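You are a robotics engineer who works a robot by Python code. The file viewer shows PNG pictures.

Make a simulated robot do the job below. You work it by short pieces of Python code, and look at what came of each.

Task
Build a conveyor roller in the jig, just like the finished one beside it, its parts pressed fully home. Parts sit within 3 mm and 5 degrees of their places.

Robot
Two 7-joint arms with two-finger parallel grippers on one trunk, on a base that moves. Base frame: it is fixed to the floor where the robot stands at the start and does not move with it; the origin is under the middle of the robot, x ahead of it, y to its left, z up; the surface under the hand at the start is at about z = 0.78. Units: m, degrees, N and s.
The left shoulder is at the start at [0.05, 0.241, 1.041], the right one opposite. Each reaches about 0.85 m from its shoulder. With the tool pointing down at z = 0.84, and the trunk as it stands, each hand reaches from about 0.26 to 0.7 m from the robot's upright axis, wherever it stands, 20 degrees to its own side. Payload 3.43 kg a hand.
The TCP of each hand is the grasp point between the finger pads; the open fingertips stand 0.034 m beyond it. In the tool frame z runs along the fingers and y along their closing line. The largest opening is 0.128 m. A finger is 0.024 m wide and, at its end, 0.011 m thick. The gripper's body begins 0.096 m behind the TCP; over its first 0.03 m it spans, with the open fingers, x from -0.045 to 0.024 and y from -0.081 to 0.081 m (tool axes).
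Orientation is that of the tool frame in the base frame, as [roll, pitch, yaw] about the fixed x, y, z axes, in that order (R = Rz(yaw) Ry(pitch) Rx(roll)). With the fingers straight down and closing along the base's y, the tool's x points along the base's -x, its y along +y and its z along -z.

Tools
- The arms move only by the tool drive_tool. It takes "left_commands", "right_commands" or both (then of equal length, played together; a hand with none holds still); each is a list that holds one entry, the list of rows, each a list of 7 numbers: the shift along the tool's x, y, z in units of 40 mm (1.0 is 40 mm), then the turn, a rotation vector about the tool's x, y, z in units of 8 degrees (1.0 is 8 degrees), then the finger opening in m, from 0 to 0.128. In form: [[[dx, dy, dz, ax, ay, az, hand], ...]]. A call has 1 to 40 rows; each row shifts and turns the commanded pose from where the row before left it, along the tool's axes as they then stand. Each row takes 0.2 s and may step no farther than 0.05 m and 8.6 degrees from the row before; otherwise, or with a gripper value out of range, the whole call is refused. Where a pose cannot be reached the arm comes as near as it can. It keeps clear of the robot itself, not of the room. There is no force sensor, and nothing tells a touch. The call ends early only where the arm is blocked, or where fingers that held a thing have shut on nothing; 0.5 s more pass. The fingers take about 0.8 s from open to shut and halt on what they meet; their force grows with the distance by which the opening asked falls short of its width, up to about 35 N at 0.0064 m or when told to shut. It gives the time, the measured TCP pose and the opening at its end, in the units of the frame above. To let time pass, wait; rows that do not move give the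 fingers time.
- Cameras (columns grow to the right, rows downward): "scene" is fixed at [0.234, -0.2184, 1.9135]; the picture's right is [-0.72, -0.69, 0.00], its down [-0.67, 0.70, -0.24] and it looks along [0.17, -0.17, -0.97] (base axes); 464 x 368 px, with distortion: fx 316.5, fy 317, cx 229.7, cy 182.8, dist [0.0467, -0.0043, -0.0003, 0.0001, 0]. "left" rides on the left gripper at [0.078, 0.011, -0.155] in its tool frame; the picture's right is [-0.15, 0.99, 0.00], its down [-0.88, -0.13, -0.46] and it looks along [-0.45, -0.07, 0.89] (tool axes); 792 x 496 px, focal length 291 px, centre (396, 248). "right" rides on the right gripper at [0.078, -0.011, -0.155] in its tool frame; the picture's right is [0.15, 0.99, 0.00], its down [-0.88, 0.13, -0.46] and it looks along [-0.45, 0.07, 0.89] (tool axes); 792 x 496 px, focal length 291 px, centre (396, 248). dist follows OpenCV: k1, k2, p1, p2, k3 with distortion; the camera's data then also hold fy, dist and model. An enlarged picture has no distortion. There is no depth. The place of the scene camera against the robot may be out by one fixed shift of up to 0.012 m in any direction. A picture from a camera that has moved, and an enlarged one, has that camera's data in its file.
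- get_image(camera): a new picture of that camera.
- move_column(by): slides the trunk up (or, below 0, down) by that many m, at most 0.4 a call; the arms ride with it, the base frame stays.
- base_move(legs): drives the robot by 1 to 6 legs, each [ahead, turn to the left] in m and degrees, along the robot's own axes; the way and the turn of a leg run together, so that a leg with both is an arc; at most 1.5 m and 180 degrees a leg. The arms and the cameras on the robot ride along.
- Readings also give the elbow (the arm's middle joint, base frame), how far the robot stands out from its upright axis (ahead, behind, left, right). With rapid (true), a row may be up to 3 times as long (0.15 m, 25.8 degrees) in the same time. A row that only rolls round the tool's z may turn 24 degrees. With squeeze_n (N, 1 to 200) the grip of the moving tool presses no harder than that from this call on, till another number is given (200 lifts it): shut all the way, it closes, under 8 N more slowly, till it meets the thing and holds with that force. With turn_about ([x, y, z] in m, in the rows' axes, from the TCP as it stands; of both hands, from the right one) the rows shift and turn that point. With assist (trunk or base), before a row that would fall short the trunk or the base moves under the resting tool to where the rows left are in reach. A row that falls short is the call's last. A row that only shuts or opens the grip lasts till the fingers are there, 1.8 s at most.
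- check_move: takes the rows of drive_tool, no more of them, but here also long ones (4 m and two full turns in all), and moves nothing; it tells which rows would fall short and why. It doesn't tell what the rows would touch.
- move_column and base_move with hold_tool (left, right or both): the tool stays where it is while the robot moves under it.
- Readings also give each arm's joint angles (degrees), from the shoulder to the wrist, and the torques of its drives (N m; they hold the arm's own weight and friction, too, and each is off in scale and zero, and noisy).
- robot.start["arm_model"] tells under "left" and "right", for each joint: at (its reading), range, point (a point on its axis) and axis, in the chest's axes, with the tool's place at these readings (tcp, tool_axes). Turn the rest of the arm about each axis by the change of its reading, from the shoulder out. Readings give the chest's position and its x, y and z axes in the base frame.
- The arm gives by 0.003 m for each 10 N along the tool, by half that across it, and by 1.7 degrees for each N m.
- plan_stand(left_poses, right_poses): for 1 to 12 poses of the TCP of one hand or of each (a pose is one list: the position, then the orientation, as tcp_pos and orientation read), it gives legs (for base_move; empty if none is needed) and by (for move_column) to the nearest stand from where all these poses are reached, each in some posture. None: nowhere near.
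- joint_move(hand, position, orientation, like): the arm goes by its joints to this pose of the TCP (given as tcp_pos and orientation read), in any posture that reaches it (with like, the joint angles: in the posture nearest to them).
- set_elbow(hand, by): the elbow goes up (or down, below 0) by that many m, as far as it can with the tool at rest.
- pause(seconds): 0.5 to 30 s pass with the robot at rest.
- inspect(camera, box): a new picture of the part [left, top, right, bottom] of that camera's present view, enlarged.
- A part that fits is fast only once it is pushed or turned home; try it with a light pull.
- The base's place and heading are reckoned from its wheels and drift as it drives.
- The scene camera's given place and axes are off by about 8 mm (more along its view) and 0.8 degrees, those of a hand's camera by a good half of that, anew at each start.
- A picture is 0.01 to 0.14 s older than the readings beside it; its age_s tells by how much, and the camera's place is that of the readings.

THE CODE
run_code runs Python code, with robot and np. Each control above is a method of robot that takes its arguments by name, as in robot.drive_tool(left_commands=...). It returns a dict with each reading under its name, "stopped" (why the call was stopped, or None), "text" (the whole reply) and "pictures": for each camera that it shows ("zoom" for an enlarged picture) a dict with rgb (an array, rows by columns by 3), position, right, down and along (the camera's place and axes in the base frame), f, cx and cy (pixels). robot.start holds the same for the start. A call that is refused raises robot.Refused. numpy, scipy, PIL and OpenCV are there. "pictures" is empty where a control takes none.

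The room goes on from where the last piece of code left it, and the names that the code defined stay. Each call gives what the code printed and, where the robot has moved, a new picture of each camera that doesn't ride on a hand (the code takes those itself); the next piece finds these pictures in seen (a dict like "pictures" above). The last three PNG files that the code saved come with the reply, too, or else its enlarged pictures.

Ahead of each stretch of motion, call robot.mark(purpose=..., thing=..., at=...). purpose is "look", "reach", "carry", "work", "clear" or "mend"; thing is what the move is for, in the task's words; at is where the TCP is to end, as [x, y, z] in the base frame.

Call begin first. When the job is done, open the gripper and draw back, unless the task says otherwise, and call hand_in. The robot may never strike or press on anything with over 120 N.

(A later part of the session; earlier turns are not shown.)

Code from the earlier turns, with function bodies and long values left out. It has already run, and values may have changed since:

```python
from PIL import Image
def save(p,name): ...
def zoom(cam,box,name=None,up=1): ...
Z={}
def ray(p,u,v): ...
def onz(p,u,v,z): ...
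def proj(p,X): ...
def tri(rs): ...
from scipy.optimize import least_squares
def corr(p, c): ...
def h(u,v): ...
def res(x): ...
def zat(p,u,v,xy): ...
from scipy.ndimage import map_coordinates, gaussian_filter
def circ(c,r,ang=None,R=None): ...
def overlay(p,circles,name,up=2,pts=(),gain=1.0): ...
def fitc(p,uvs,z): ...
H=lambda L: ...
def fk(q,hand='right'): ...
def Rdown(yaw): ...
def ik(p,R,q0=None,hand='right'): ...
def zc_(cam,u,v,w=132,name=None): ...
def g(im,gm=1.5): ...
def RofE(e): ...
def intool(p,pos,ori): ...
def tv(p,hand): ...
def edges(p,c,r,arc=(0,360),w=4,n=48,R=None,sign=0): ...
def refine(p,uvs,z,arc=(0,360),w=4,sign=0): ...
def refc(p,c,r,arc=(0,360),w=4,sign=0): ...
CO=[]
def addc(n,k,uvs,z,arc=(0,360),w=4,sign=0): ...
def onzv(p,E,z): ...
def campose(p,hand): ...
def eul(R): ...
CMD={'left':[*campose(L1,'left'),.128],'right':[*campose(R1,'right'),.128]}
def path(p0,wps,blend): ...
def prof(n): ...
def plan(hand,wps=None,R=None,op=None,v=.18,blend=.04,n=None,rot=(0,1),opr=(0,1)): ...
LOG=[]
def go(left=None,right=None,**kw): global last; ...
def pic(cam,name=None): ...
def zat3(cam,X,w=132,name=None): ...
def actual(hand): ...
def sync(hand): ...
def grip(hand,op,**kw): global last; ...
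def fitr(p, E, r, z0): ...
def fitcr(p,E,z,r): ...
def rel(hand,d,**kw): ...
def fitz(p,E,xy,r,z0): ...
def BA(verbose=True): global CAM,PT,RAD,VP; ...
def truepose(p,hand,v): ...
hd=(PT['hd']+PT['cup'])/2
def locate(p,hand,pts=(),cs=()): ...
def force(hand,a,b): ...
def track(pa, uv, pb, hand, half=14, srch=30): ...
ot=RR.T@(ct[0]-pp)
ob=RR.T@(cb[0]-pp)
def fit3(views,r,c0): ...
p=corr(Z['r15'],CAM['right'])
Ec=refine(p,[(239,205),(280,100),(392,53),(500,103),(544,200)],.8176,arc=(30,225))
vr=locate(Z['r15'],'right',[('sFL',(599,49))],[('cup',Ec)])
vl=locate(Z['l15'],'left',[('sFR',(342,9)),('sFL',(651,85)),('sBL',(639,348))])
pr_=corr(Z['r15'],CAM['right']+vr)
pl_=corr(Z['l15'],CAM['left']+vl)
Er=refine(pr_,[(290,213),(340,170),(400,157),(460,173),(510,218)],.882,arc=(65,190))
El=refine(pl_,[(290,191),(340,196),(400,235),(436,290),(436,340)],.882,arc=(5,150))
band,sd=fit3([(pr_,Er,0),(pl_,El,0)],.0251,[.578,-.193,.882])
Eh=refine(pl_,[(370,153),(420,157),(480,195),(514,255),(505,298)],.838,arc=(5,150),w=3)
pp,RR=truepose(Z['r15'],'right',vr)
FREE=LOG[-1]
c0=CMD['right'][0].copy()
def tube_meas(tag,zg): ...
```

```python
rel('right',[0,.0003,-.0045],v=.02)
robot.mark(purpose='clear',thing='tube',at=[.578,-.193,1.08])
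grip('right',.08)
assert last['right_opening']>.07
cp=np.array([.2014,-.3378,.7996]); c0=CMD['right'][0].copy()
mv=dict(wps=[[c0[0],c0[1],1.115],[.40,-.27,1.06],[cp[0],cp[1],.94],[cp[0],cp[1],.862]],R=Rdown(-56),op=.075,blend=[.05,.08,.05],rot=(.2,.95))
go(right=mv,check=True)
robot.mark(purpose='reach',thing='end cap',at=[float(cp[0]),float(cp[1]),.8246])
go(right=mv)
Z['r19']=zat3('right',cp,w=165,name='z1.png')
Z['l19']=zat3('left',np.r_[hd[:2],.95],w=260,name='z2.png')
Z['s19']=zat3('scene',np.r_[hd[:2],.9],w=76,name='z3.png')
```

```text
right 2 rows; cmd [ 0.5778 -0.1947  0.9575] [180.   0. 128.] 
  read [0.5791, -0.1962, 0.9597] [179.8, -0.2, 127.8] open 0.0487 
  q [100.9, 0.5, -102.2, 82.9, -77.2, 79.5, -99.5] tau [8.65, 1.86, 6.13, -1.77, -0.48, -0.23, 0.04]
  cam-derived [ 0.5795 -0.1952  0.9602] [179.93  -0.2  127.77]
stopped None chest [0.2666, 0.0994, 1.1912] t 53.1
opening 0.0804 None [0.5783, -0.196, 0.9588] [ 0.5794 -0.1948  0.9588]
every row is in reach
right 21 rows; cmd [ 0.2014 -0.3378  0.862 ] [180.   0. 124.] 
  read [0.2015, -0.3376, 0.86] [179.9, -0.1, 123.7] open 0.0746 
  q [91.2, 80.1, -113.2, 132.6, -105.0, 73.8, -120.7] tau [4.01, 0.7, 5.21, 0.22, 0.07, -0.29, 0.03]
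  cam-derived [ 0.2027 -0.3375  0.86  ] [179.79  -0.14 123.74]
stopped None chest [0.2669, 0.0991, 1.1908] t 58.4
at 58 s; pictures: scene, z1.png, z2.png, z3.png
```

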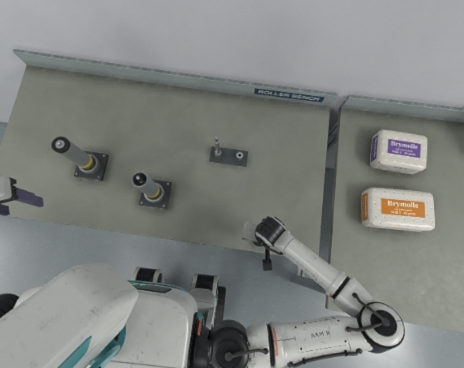

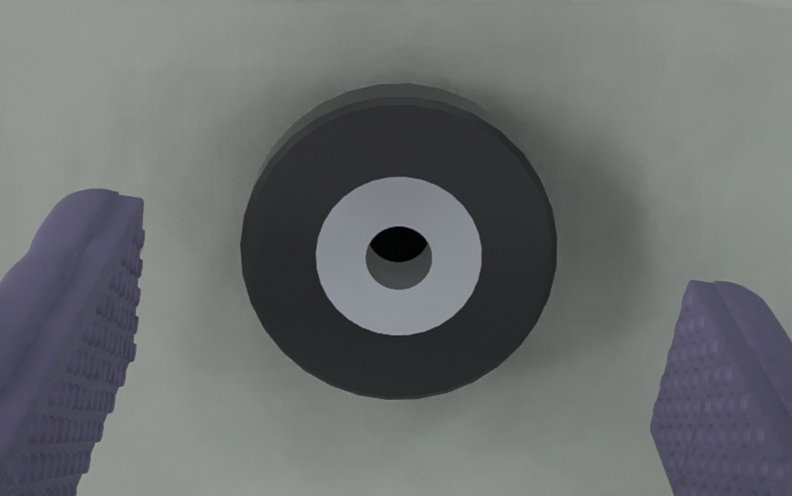

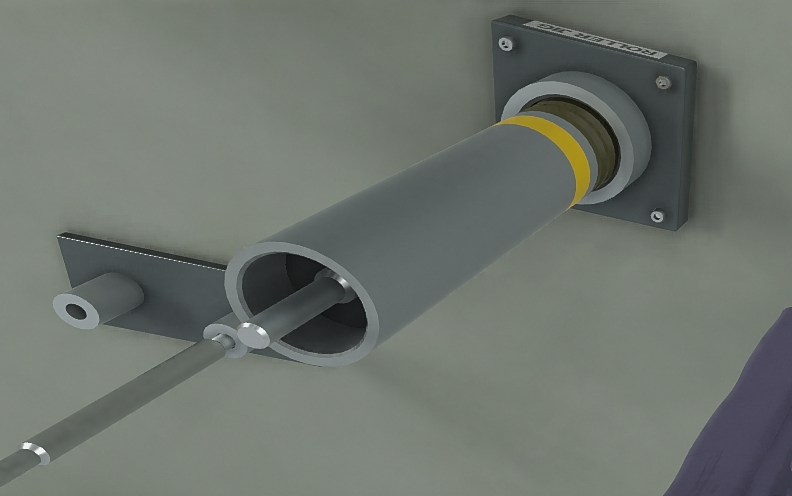

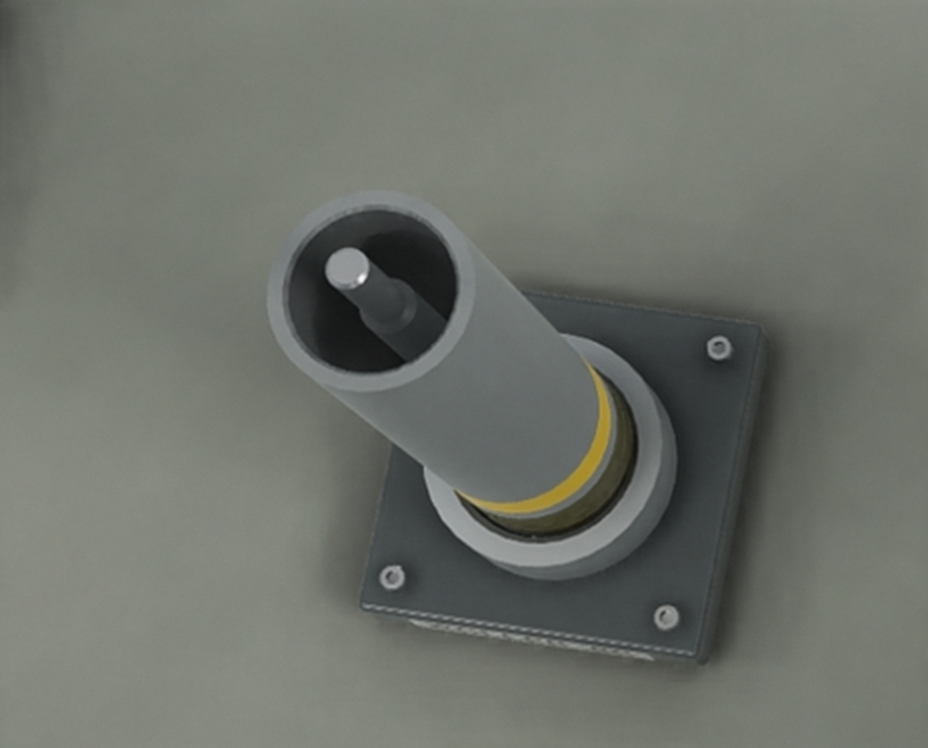

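```python
vl=locate(Z['l19'],'left',[('sFR',(505,44)),('sFL',(662,83)),('sBL',(656,216)),('pL',(76,311)),('shS',(34,454))])
pl_=corr(Z['l19'],CAM['left']+vl); ps_=corr(Z['s19'],CAM['scene'])
stip=tri([ray(pl_,251.5,335.5),ray(ps_,*h(346,266))]); print('tip',stip)
El=refine(pl_,[(224,282),(275,241),(380,325),(330,366)],.998); Es=refine(ps_,H([(267,295),(378,190),(475,285),(365,391)]),.998,w=2.5)
print('tube top',fit3([(pl_,El,0),(ps_,Es,0)],.025,[.578,-.193,.998]))
p=corr(Z['r19'],CAM['right']); pp,RR=campose(Z['r19'],'right')
E=refine(p,[(316,256),(399,177),(482,256),(399,335)],.7996); cb=fitr(p,E,.01303,.7996); print('bearing',cb,fitc(p,E,.7996))
E=refine(p,[(241,247),(398,98),(557,250),(398,400)],.7986,arc=(200,400)); print('outer',fitr(p,E,.025,.7986))
print('flange bottom',fitz(p,[(398,83),(330,99),(470,101)],cb[0][:2],.025,.79),'bore',fitc(p,[(365,258),(399,226),(432,258),(399,290)],cb[0][2]))
print(pp)
pc=corr(Z['lcap'],CAM['left']); E=[e for n,k,e in CO if k=='lcap'][0]; c=fitr(pc,E,.01303,.8)[0]; print(c)
overlay(pc,[(c-[0,0,.001],.025),(c-[0,0,.010],.025),(c-[0,0,.019],.0195),(c-[0,0,.022],.017)],'z1.png',up=1.5,gain=2)
```

```text
left view [ 0.001  -0.0002 -0.0001  0.0001  0.      0.0001] 1.87
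tip (array([ 0.5787, -0.1936,  1.019 ]), [0.0005480764286631628, 0.0005480764286629487])
tube top (array([ 0.5788, -0.1936,  0.9976]), np.float64(0.187))
bearing (array([ 0.2022, -0.3382,  0.7994]), np.float64(0.01302999999998986), np.float64(2.6187206631406628e-05)) (array([ 0.2022, -0.3381,  0.7996]), np.float64(0.013015701901417655), np.float64(2.615847084768015e-05))
outer (array([ 0.2023, -0.3383,  0.7978]), np.float64(0.025000000000000567), np.float64(2.9811291815382656e-05))
flange bottom (np.float64(0.7898), np.float64(6e-05)) bore (array([ 0.2023, -0.3383,  0.7994]), np.float64(0.005266434951068883), np.float64(9.8839239822249e-07))
[ 0.2027 -0.3375  0.86  ]
[ 0.2002 -0.3388  0.8002]
at 58 s; pictures: z1.png
```

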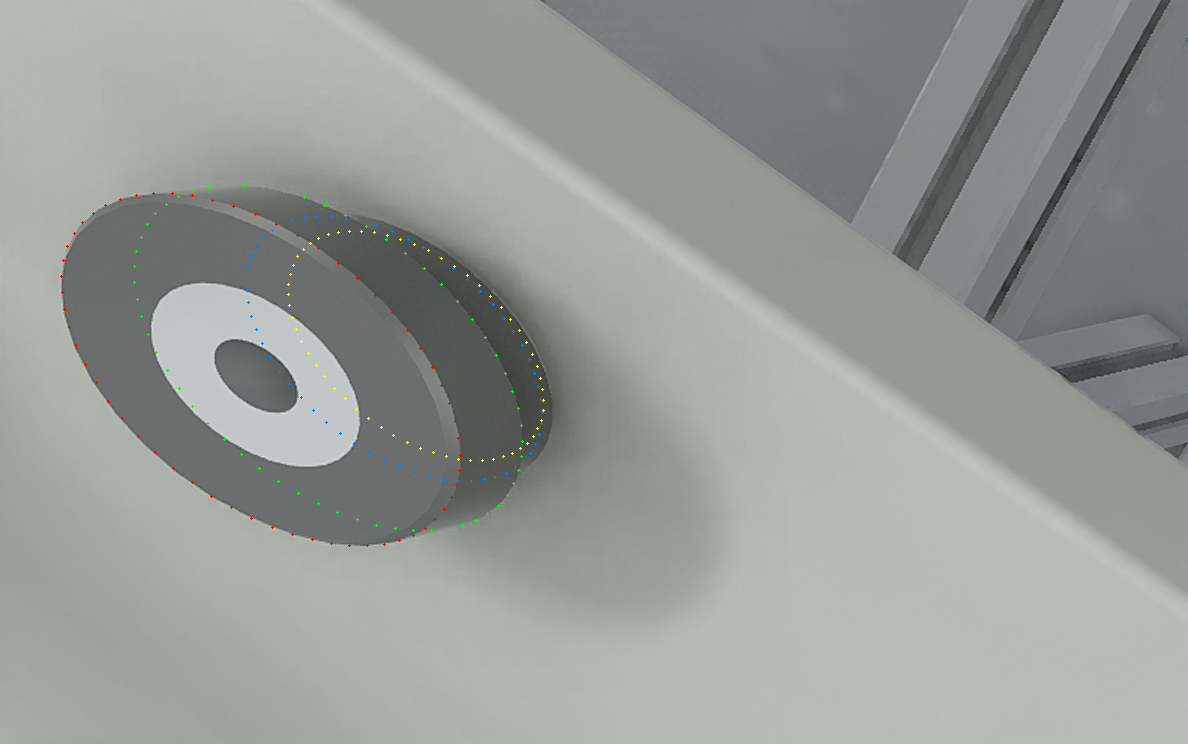

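```python
rel('right',[-.0003,-.0005,-.0355],op=.064,v=.08)
def cap_in_hand(tag,guess,name='z1.png',w=200):
    pp,RR=actual('right'); a=Z[tag]=zat3('right',pp+RR@guess,w=w,name=name); p=corr(a,CAM['right']); pp,RR=campose(a,'right')
    E=refc(p,pp+RR@guess,.013,w=14,sign=-1); c=fitr(p,E,.01303,(pp+RR@guess)[2]); o=RR.T@(c[0]-pp); print('cap',c,'in hand',o); return o
oc=cap_in_hand('r20',np.array([0,0,.025]))
if abs(oc[2]-.0247)<.0013 and np.linalg.norm(oc[:2])<.0025:
    grip('right',0); oc=cap_in_hand('r21',np.array([oc[0],0,oc[2]]),'z2.png')
```

```text
right 4 rows; cmd [ 0.2011 -0.3383  0.8265] [180.   0. 124.] 
  read [0.2009, -0.3386, 0.8271] [179.9, -0.1, 123.6] open 0.0658 
  q [90.4, 77.5, -119.6, 129.7, -109.4, 67.9, -119.3] tau [3.88, -0.68, 5.61, 0.88, 0.03, -0.24, 0.12]
  cam-derived [ 0.201  -0.3402  0.8259] [179.86  -0.07 123.6 ]
stopped None chest [0.2655, 0.0986, 1.1905] t 59.6
cap (array([ 0.2014, -0.3395,  0.7994]), np.float64(0.013029999999995719), np.float64(2.5034928322920787e-05)) in hand [0.0004 0.0007 0.0265]
at 60 s; pictures: scene, z1.png
```

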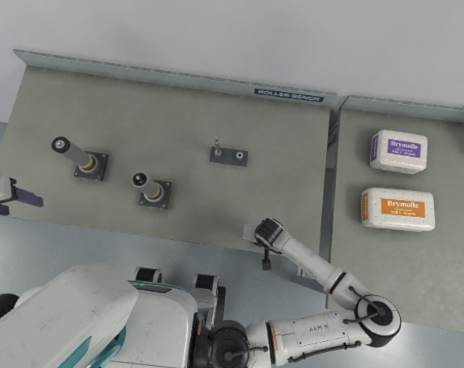

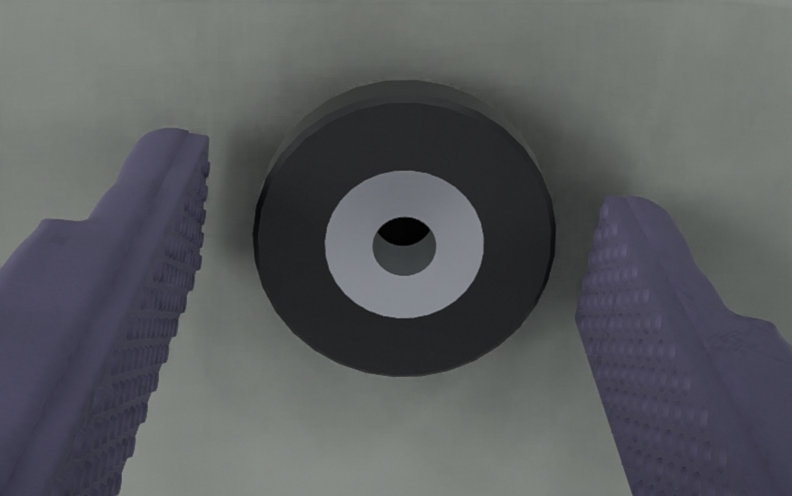

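```python
last=robot.drive_tool(right_commands=[[[0,0.0003/.04,.0017/.04,0,0,0,.06],[0,0,0,0,0,0,0]]]); LOG.append(last)
CMD['right'][0]=CMD['right'][0]+CMD['right'][1]@np.array([0,.0003,.0017]); CMD['right'][2]=0
print(last['right_opening'],last['right_tcp_pos'],last['stopped'])
oc=cap_in_hand('r21',np.array([0,0,.025]),'z2.png')
```

```text
0.0485 [0.2017, -0.3375, 0.8245] None
cap (array([ 0.2019, -0.3388,  0.8   ]), np.float64(0.013029999999997316), np.float64(2.1287944478221833e-05)) in hand [ 0.0003 -0.      0.0244]
at 61 s; pictures: scene, z2.png
```

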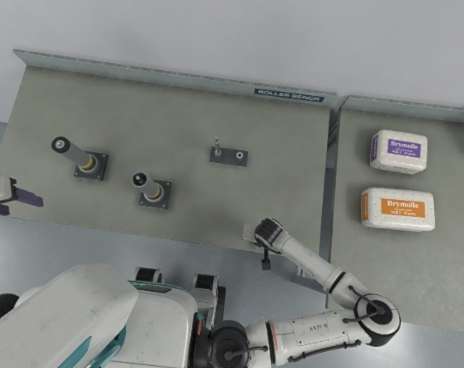

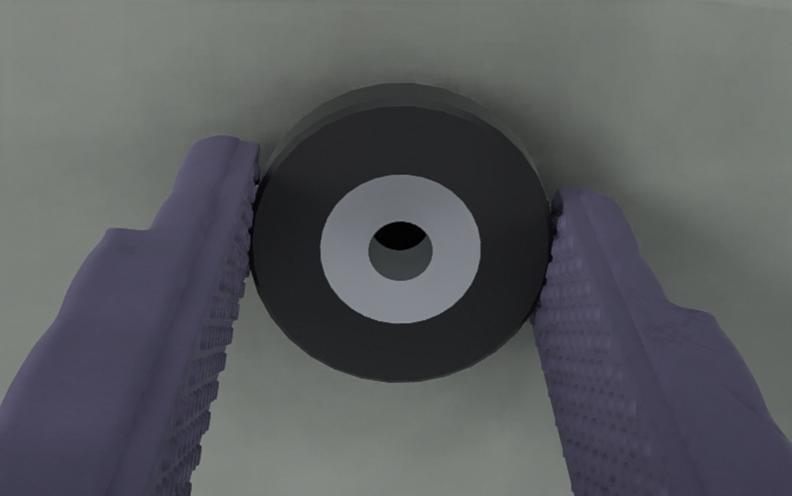

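```python
CMD['right'][0]=np.array([.2017,-.3382,.8245]); c0=CMD['right'][0].copy()
tg=np.array([.5788,-.1937,1.073])
mv=dict(wps=[[c0[0],c0[1],.93],[.45,-.245,1.10],[tg[0],tg[1],1.10],tg],R=Rdown(-52),v=.18,blend=[.07,.06,.02],rot=(.15,.85))
go(right=mv,check=True)
robot.mark(purpose='carry',thing='end cap',at=[float(tg[0]),float(tg[1]),1.032])
go(right=mv)
oc2=cap_in_hand('r22c',oc,'z1.png',w=240)
Z['l22']=zat3('left',np.r_[hd[:2],.98],w=300,name='z2.png')
Z['r22']=zat3('right',np.r_[hd[:2],.93],w=200,name='z3.png')
```

```text
every row is in reach
right 18 rows; cmd [ 0.5788 -0.1937  1.073 ] [180.   0. 128.] 
  read [0.5799, -0.1944, 1.0712] [179.8, 0.1, 127.7] open 0.0485 
  q [110.8, 0.6, -94.5, 79.0, -69.0, 89.7, -101.8] tau [9.19, 2.74, 6.96, -2.2, 0.12, -0.08, 0.03]
  cam-derived [ 0.58   -0.1927  1.0722] [179.77   0.24 127.68]
stopped None chest [0.2653, 0.0981, 1.1931] t 64.9
cap (array([ 0.5799, -0.1924,  1.0479]), np.float64(0.013030000000005837), np.float64(2.1832834414506115e-05)) in hand [ 0.0004 -0.      0.0242]
at 65 s; pictures: scene, z1.png, z2.png, z3.png
```

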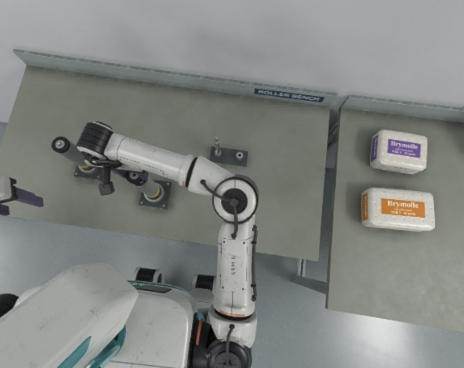

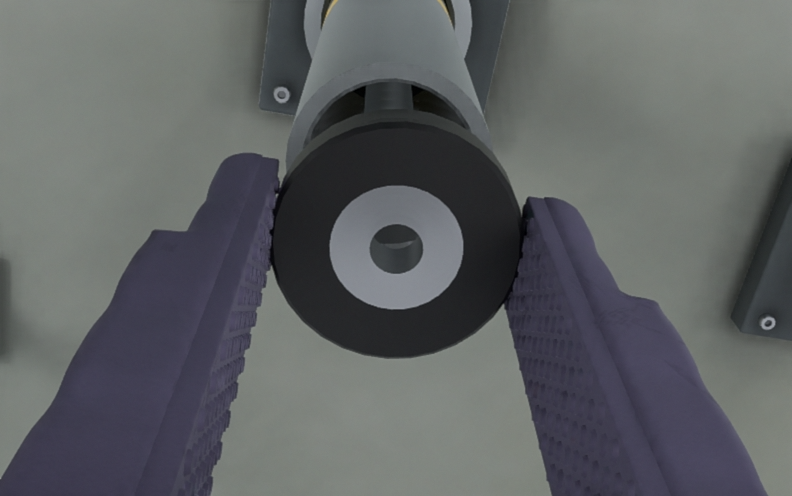

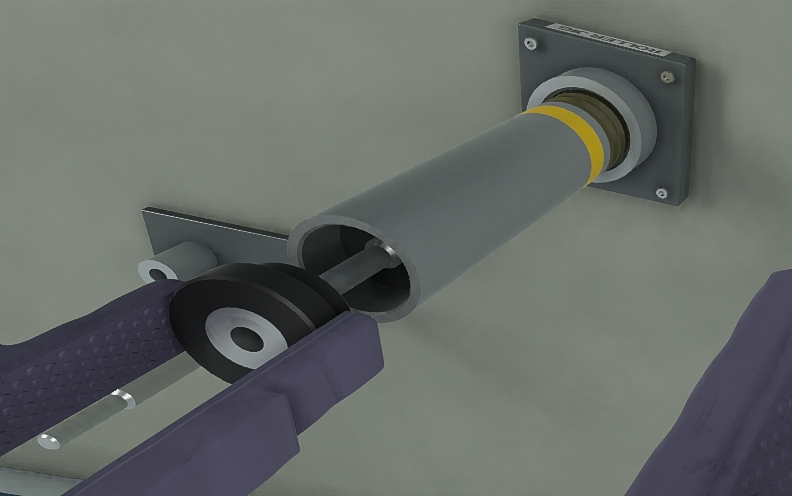

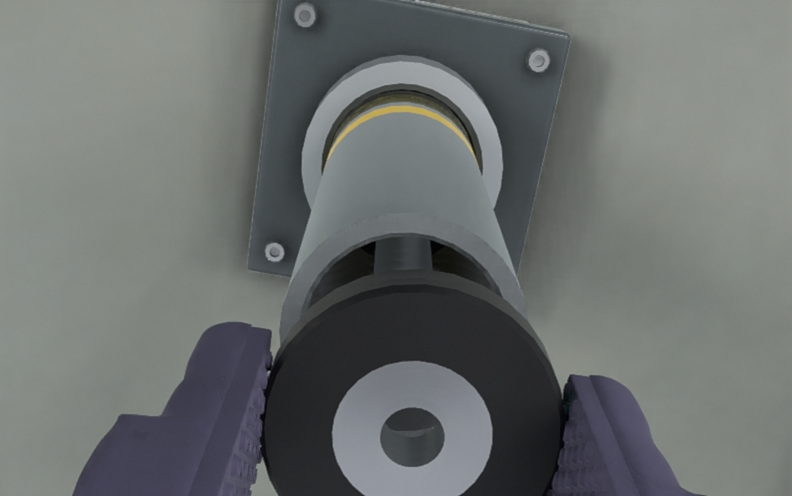

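```python
PT['tt']=np.array([.5788,-.1936,.9976]); RAD['tt']=.025
p=corr(Z['r22'],CAM['right']); Et=refine(p,[(282,315),(320,247),(403,213),(480,243),(520,300)],.9976,arc=(50,205),w=3)
print(fitc(p,Et,.9976),len(Et))
vr=locate(Z['r22'],'right',[('sFR',(305,15)),('sFL',(539,61)),('sBR',(274,252))],[('tt',Et)])
p=corr(Z['l22'],CAM['left']); El=refine(p,[(287,250),(330,215),(385,235),(420,288),(390,321)],.9976,arc=(-10,200),w=3)
vl=locate(Z['l22'],'left',[('sFR',(530,44)),('sFL',(666,77)),('sBL',(661,193)),('tS',(48,443))],[('tt',El)])
pr_=corr(Z['r22'],CAM['right']+vr); pl_=corr(Z['l22'],CAM['left']+vl)
pp,RR=truepose(Z['r22'],'right',vr); print('cap by right',pp+RR@oc2,'bottom',pp+RR@(oc2+[0,0,.02]))
E=refine(pl_,[(205,328),(230,307),(270,322),(235,361)],1.048,arc=(-110,140),w=3); c=fitc(pl_,E,1.048); print('left',c)
print(tri([(pl_['position'],(c[0]-pl_['position'])/np.linalg.norm(c[0]-pl_['position'])),ray(pr_,*proj(pr_,pp+RR@oc2))]))
overlay(pr_,[(PT['tt'],.025),(np.r_[PT['tt'][:2],1.0184],.005),(np.r_[PT['tt'][:2],.9813],.007),(np.r_[PT['tt'][:2],1.048],.013)],'z1.png',up=1.5,gain=1.5)
```

```text
(array([ 0.579 , -0.193 ,  0.9976]), np.float64(0.024907557420829243), np.float64(4.986507130266322e-05)) 37
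right view [-0.0004  0.0003 -0.0001  0.0006 -0.0009 -0.0006] 2.5
left view [ 0.0016  0.     -0.0002  0.0002 -0.0004  0.0001] 3.07
cap by right [ 0.5796 -0.1929  1.0481] bottom [ 0.5797 -0.1929  1.0281]
left (array([ 0.5795, -0.1921,  1.048 ]), np.float64(0.012993177219606048), np.float64(0.00029498949542123974))
(array([ 0.5796, -0.193 ,  1.0475]), [0.00022474016763362472, 0.00022474016763357902])
at 65 s; pictures: z1.png
```

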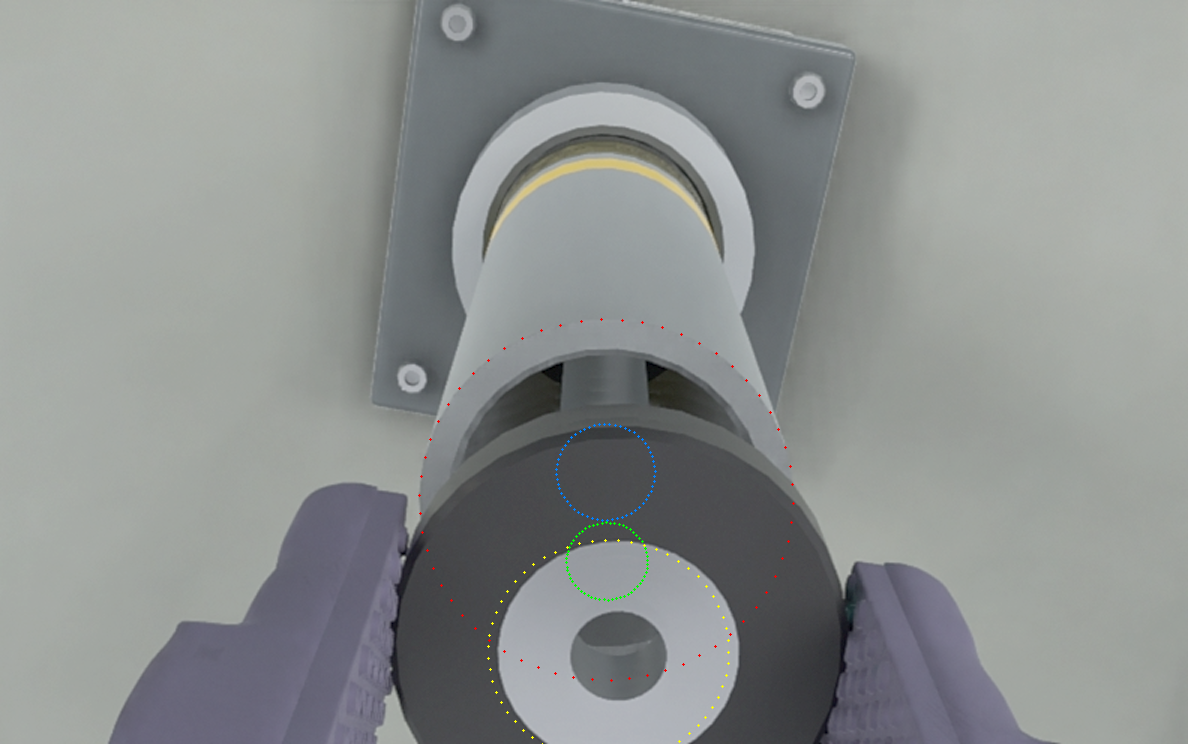

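```python
FREE=LOG[-1]; c0=CMD['right'][0].copy()
robot.mark(purpose='work',thing='end cap',at=[.5788,-.1937,1.032])
go(right=dict(wps=[c0+[-.0008,-.0007,-.004],c0+[-.0008,-.0007,-.025]],v=.03,blend=.002))
print(force('right',LOG[-1],FREE))
oc3=cap_in_hand('r23c',oc,'z1.png',w=240)
Z['l23']=zat3('left',np.r_[hd[:2],1.005],name='z2.png')
```

```text
right 7 rows; cmd [ 0.578  -0.1944  1.048 ] [180.   0. 128.] 
  read [0.5787, -0.1948, 1.048] [179.9, 0.2, 127.5] open 0.0485 
  q [108.7, 1.0, -95.9, 80.9, -70.8, 87.5, -100.8] tau [9.07, 3.12, 6.98, -1.9, 0.05, -0.24, 0.07]
  cam-derived [ 0.5776 -0.1942  1.0496] [179.76   0.17 127.68]
stopped None chest [0.2653, 0.0981, 1.1931] t 66.6
(array([-2.8425, -0.0743, -0.8845]), array([ 0.0637, -0.855 , -0.0308]))
cap (array([ 0.5774, -0.1939,  1.0254]), np.float64(0.013030000000010363), np.float64(1.9665534361043453e-05)) in hand [ 0.0004 -0.      0.0242]
at 67 s; pictures: scene, z1.png, z2.png
```

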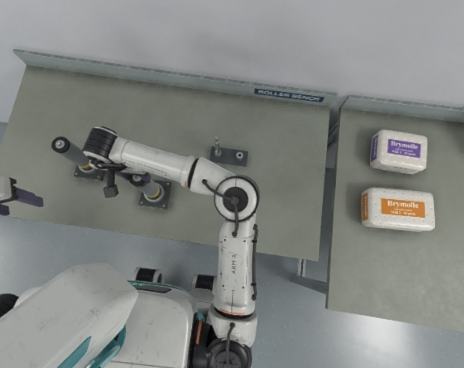

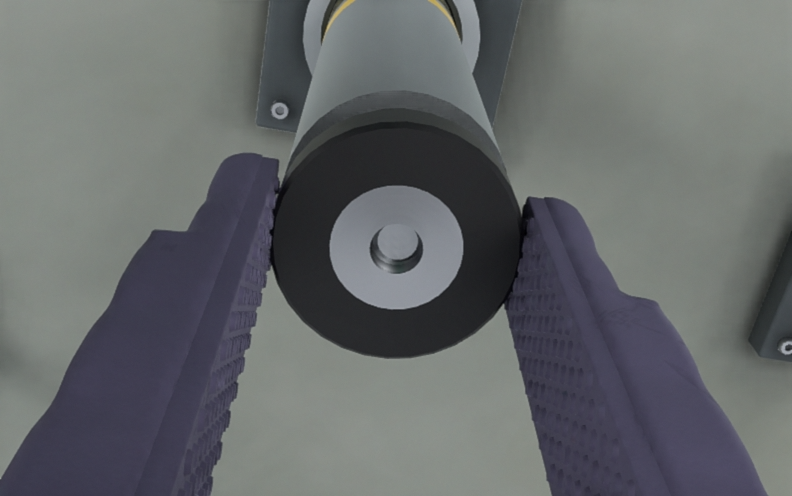

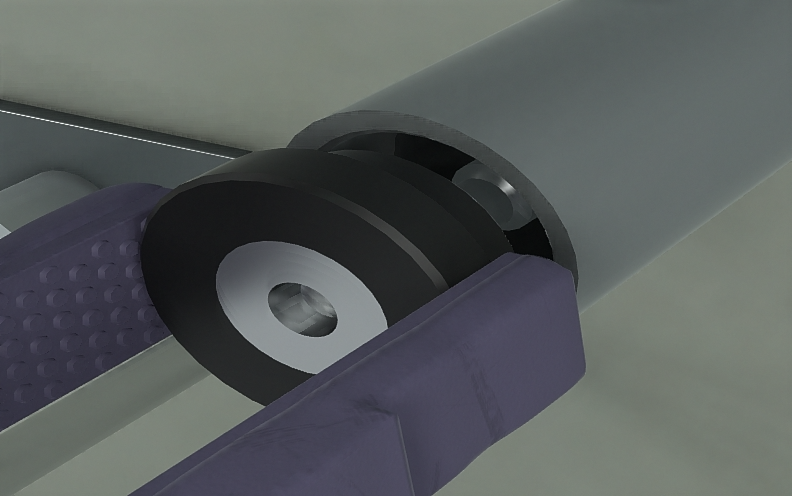

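```python
rel('right',[0,-.0003,-.029],v=.03); print(force('right',LOG[-1],FREE))
oc4=cap_in_hand('r24c',oc,'z1.png',w=240)
Z['l24']=zat3('left',np.r_[hd[:2],1.005],name='z2.png')
```

```text
right 8 rows; cmd [ 0.578  -0.1947  1.019 ] [180.   0. 128.] 
  read [0.5788, -0.1932, 1.0339] [178.6, 0.3, 127.6] open 0.0485 
  q [106.9, 1.8, -96.6, 82.1, -72.4, 85.2, -100.5] tau [2.27, 0.12, -1.96, 0.04, -0.49, -0.03, 0.1]
  cam-derived [ 0.5792 -0.1945  1.0333] [178.7    0.33 127.65]
stopped None chest [0.2642, 0.1, 1.1929] t 68.3
(array([  0.294 ,   0.9251, -23.8683]), array([-1.7932, -0.0661, -0.3302]))
cap (array([ 0.5794, -0.1939,  1.0095]), np.float64(0.013029999999995719), np.float64(4.7160289351165555e-05)) in hand [ 0.0005 -0.      0.0239]
at 68 s; pictures: scene, z1.png, z2.png
```

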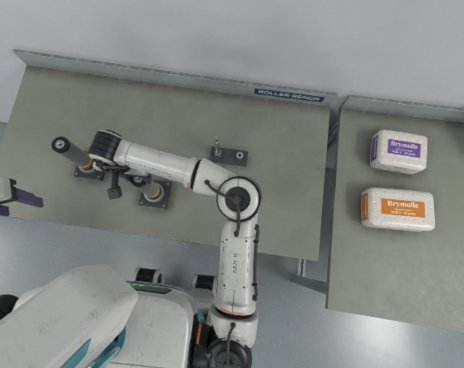

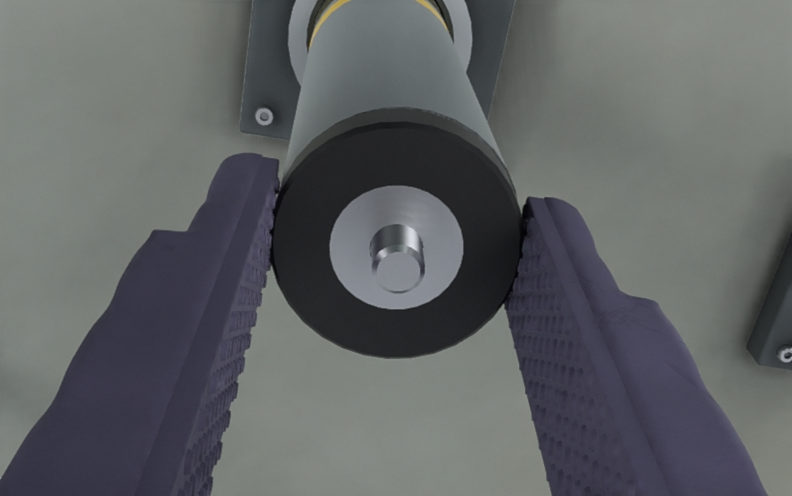

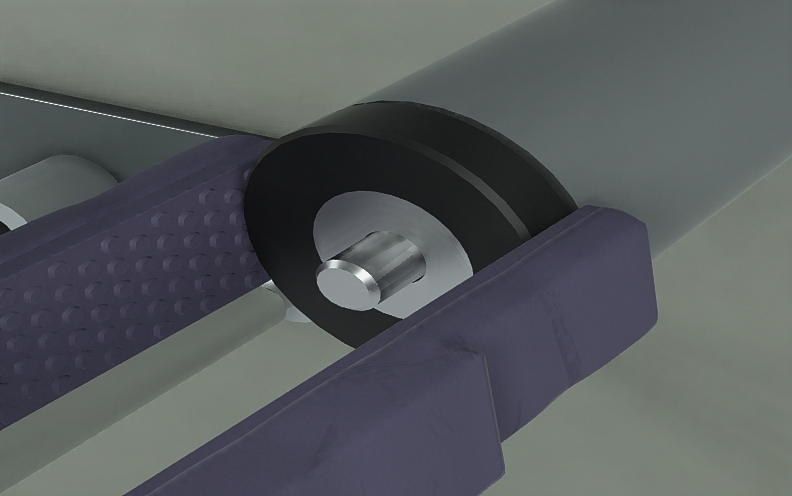

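```python
def left_loc():
    a=zat3('left',np.r_[hd[:2],.98],w=300)
    return locate(a,'left',[(n,track(Z['l22'],uv,a,'left',half=9)) for n,uv in [('sFR',(530,44)),('sFL',(666,77)),('sBL',(661,193))]])
vl=left_loc(); pl_=corr(Z['l24'],CAM['left']+vl)
E=refine(pl_,[(313,228),(360,191),(430,212),(472,265)],1.008,arc=(-40,130),w=3); print(fitc(pl_,E,1.008))
xy=PT['tt'][:2]
print('cap top',fitz(pl_,E,xy,.013,1.008),'tip',zat(pl_,343,290,xy))
def profile(p,z0,z1,da=0):
    d=p['position'][:2]-xy; a=np.arctan2(d[1],d[0])+np.radians(da); zs=np.arange(z0,z1,.0002)
    uv=proj(p,np.c_[np.tile(xy+.025*np.array([np.cos(a),np.sin(a)]),(len(zs),1)),zs])
    return zs,map_coordinates(p['rgb'].astype(float).mean(2),[uv[:,1],uv[:,0]],order=1)
zs,v=profile(pl_,.995,1.011,20); print([(round(a,4),int(b)) for a,b in zip(zs.tolist(),v)])
Image.fromarray(g(Z['l24']['rgb'][70:270,300:660],1.8)).resize((1440,800),Image.LANCZOS).save('z1.png')
a=zat3('right',np.r_[xy,1.0],w=132); Image.fromarray(g(a['rgb'],1.8)).save('z2.png')
```

```text
left view [-0.0006  0.0012 -0.0002 -0.0006 -0.0004 -0.0004] 1.57
(array([ 0.5791, -0.1938,  1.008 ]), np.float64(0.012764904366410413), np.float64(6.692634244581532e-05))
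cap top (np.float64(1.0084), np.float64(0.00014)) tip [ 0.5796 -0.1938  1.0193]
[(0.995, 94), (0.9952, 94), (0.9954, 94), (0.9956, 93), (0.9958, 92), (0.996, 92), (0.9962, 92), (0.9964, 93), (0.9966, 95), (0.9968, 82), (0.997, 52), (0.9972, 45), (0.9974, 48), (0.9976, 47), (0.9978, 44), (0.998, 42), (0.9982, 43), (0.9984, 40), (0.9986, 29), (0.9988, 29), (0.999, 30), (0.9992, 30), (0.9994, 30), (0.9996, 30), (0.9998, 29), (1.0, 29), (1.0002, 28), (1.0004, 28), (1.0006, 29), (1.0008, 29), (1.001, 30), (1.0012, 29), (1.0014, 29), (1.0016, 29), (1.0018, 29), (1.002, 29), (1.0022, 29), (1.0024, 29), (1.0026, 28), (1.0028, 29), (1.003, 29), (1.0032, 29), (1.0034, 28), (1.0036, 28), (1.0038, 28), (1.004, 28), (1.0042, 28), (1.0044, 29), (1.0046, 29), (1.0048, 29), (1.005, 28), (1.0052, 28), (1.0054, 28), (1.0056, 28), (1.0058, 27), (1.006, 27), (1.0062, 27), (1.0064, 26), (1.0066, 27), (1.0068, 28), (1.007, 28), (1.0072, 26), (1.0074, 30), (1.0076, 42), (1.0078, 44), (1.008, 41), (1.0082, 40), (1.0084, 40), (1.0086, 39), (1.0088, 38), (1.009, 39), (1.0092, 40), (1.0094, 41), (1.0096, 35), (1.0098, 29), (1.01, 30), (1.0102, 29), (1.0104, 29), (1.0106, 29), (1.0108, 29)]
at 68 s; pictures: z1.png, z2.png
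```

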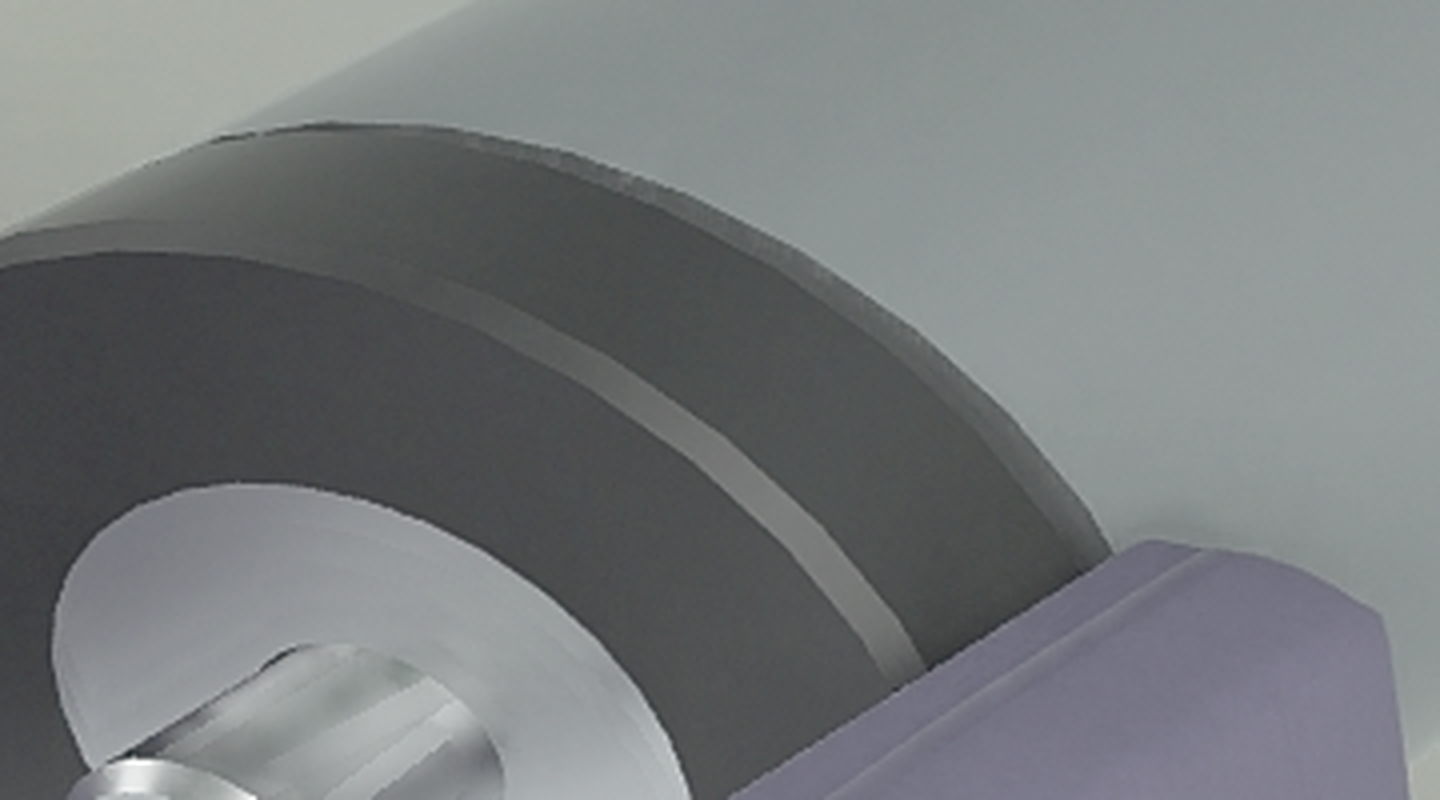

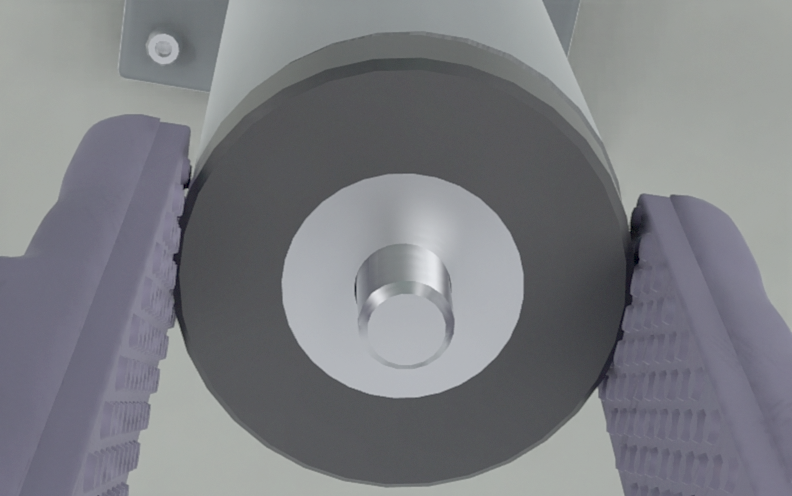

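```python
robot.mark(purpose='work',thing='end cap',at=[.5788,-.1937,1.0416])
rel('right',[0,.0002,.014],op=.06,n=3,opr=(.6,.61))
assert last['right_opening']>.055
Z['l25']=zat3('left',np.r_[hd[:2],1.005]); Image.fromarray(g(Z['l25']['rgb'],1.5)).save('z1.png')
rel('right',[.0003,.0003,.0135],op=.021,n=4,opr=(.7,.71))
oc5=cap_in_hand('r26c',np.array([0,0,.038]),'z2.png',w=200)
Z['l26']=zat3('left',np.r_[hd[:2],1.005],name='z3.png')
```

```text
right 3 rows; cmd [ 0.578  -0.1945  1.033 ] [180.   0. 128.] 
  read [0.5786, -0.1963, 1.0333] [179.7, -0.1, 127.6] open 0.0596 
  q [107.1, 1.2, -96.7, 81.4, -72.0, 86.3, -100.7] tau [9.52, 2.18, 6.8, -2.01, 0.06, -0.08, 0.1]
  cam-derived [ 0.5776 -0.1941  1.0334] [179.67  -0.09 127.61]
stopped None chest [0.2654, 0.0977, 1.1923] t 69.4
right 4 rows; cmd [ 0.5783 -0.1942  1.0465] [180.   0. 128.] 
  read [0.5799, -0.1946, 1.0466] [179.7, -0.1, 127.7] open 0.0485 
  q [108.1, 1.1, -95.7, 80.7, -71.1, 87.6, -101.0] tau [9.43, 3.49, 7.24, -1.77, 0.11, -0.13, -0.01]
  cam-derived [ 0.5788 -0.1934  1.0459] [179.66  -0.08 127.72]
stopped None chest [0.2653, 0.0978, 1.1924] t 70.5
cap (array([ 0.5783, -0.1925,  1.0117]), np.float64(0.01302999999998773), np.float64(2.3723644598316587e-05)) in hand [ 0.001  -0.0001  0.0342]
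at 71 s; pictures: scene, z1.png, z2.png, z3.png
```

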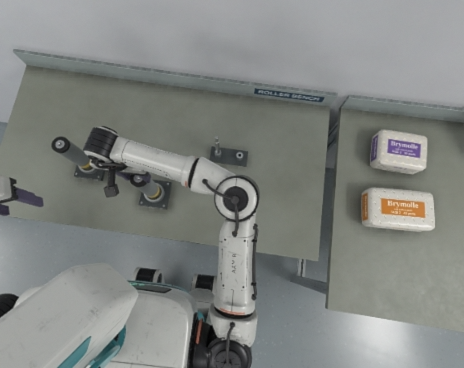

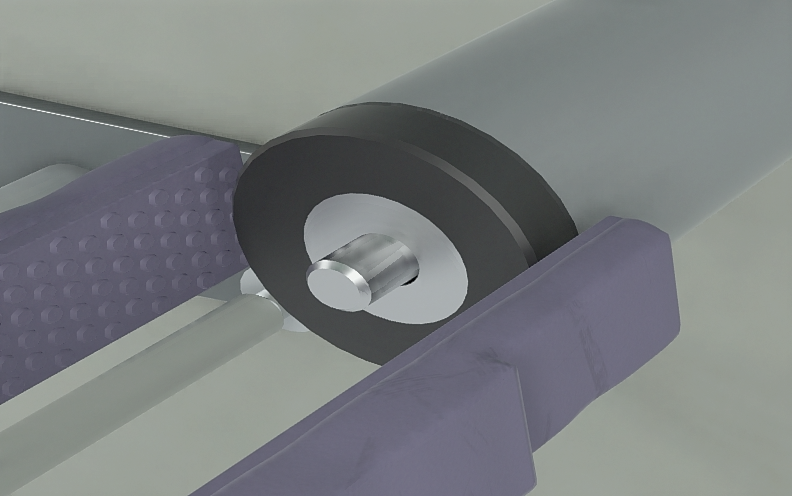

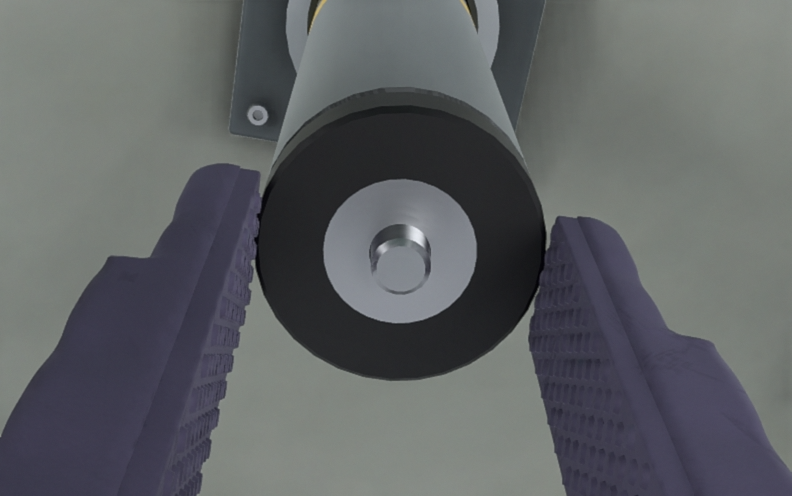

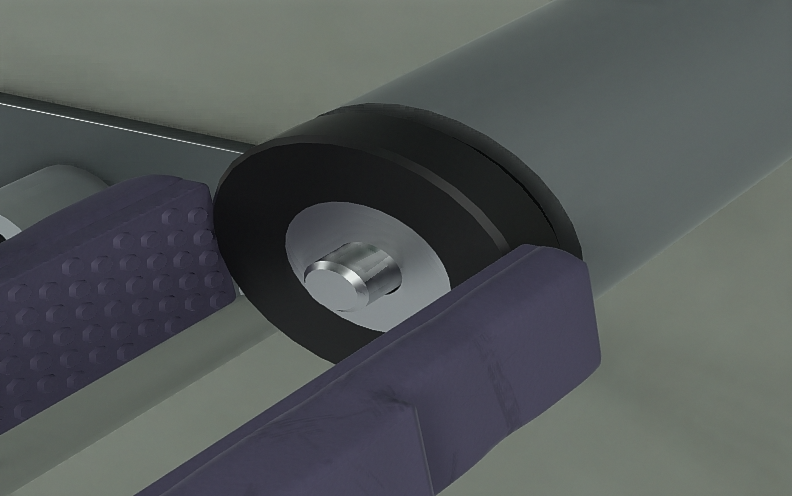

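```python
robot.mark(purpose='mend',thing='end cap',at=[.5788,-.1937,1.0416])
rel('right',[-.0002,-.0004,-.020],v=.025); print(force('right',LOG[-1],FREE))
oc6=cap_in_hand('r27c',np.array([0,0,.033]),'z2.png',w=200)
Z['l27']=zat3('left',np.r_[hd[:2],1.005]); Image.fromarray(g(Z['l27']['rgb'],1.5)).save('z1.png')
Z['l27b']=zat3('left',np.r_[hd[:2],.85])
```

```text
right 7 rows; cmd [ 0.5781 -0.1946  1.0265] [180.   0. 128.] 
  read [0.5788, -0.1941, 1.0408] [179.5, 0.3, 127.4] open 0.0486 
  q [107.4, 1.2, -96.0, 81.0, -72.0, 86.8, -100.5] tau [1.67, -0.95, -2.54, -0.16, -0.2, -0.71, -0.11]
  cam-derived [ 0.5792 -0.1943  1.0416] [179.43   0.4  127.29]
stopped None chest [0.2642, 0.0996, 1.1924] t 72.2
(array([  5.1985,   1.2898, -25.8026]), array([-1.7555,  0.7711, -0.1868]))
cap (array([ 0.579 , -0.1935,  1.0085]), np.float64(0.013029999999999447), np.float64(1.8051502416929597e-05)) in hand [ 0.0009 -0.0001  0.0331]
at 72 s; pictures: scene, z2.png, z1.png
```

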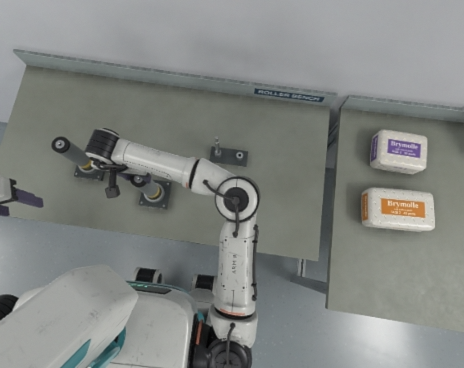

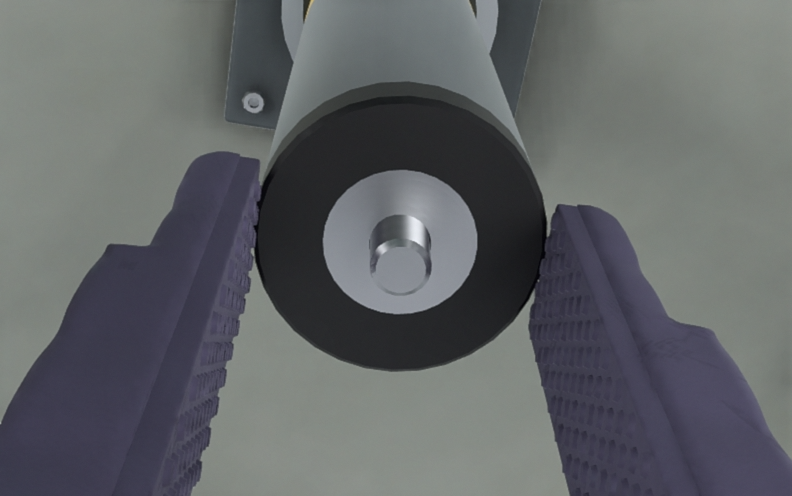

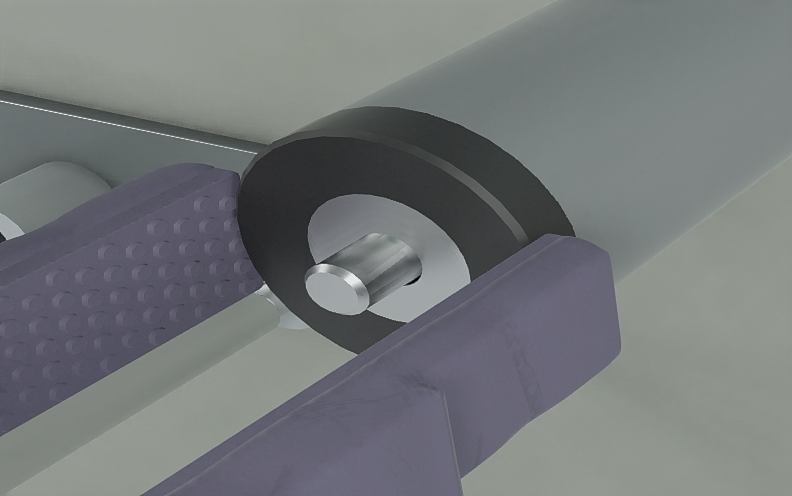

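```python
robot.mark(purpose='work',thing='end cap',at=[.5788,-.1937,1.044])
rel('right',[0,.0003,.0175],v=.03); print(force('right',LOG[-1],FREE))
oc7=cap_in_hand('r28c',np.array([0,0,.033]),None,w=200)
tube_meas('28',.86)
Z['l28c']=zat3('left',np.r_[hd[:2],1.005]); Image.fromarray(g(Z['l28c']['rgb'],1.5)).save('z1.png')
```

```text
right 6 rows; cmd [ 0.5781 -0.1943  1.044 ] [180.   0. 128.] 
  read [0.5789, -0.1945, 1.0445] [179.6, 0.0, 127.6] open 0.0486 
  q [107.7, 1.2, -95.7, 81.0, -71.6, 87.4, -100.7] tau [9.78, 2.66, 7.75, -2.03, 0.2, 0.07, -0.03]
  cam-derived [ 0.5785 -0.1948  1.0443] [179.64  -0.04 127.6 ]
stopped None chest [0.2652, 0.0977, 1.1908] t 73.9
(array([-0.823 ,  0.6144,  2.0697]), array([-0.0182, -0.0478,  0.0861]))
cap (array([ 0.578 , -0.194 ,  1.0112]), np.float64(0.013029999999980809), np.float64(1.8141430404281617e-05)) in hand [ 0.0009 -0.      0.0331]
left view [ 0.0001  0.0004  0.0001 -0.0001  0.0002 -0.0002] 0.47
band z 0.8489999999999979 0.8628999999999963 -> bottom 0.8408999999999963
at 74 s; pictures: scene, z2.png, z3.png, z1.png
```

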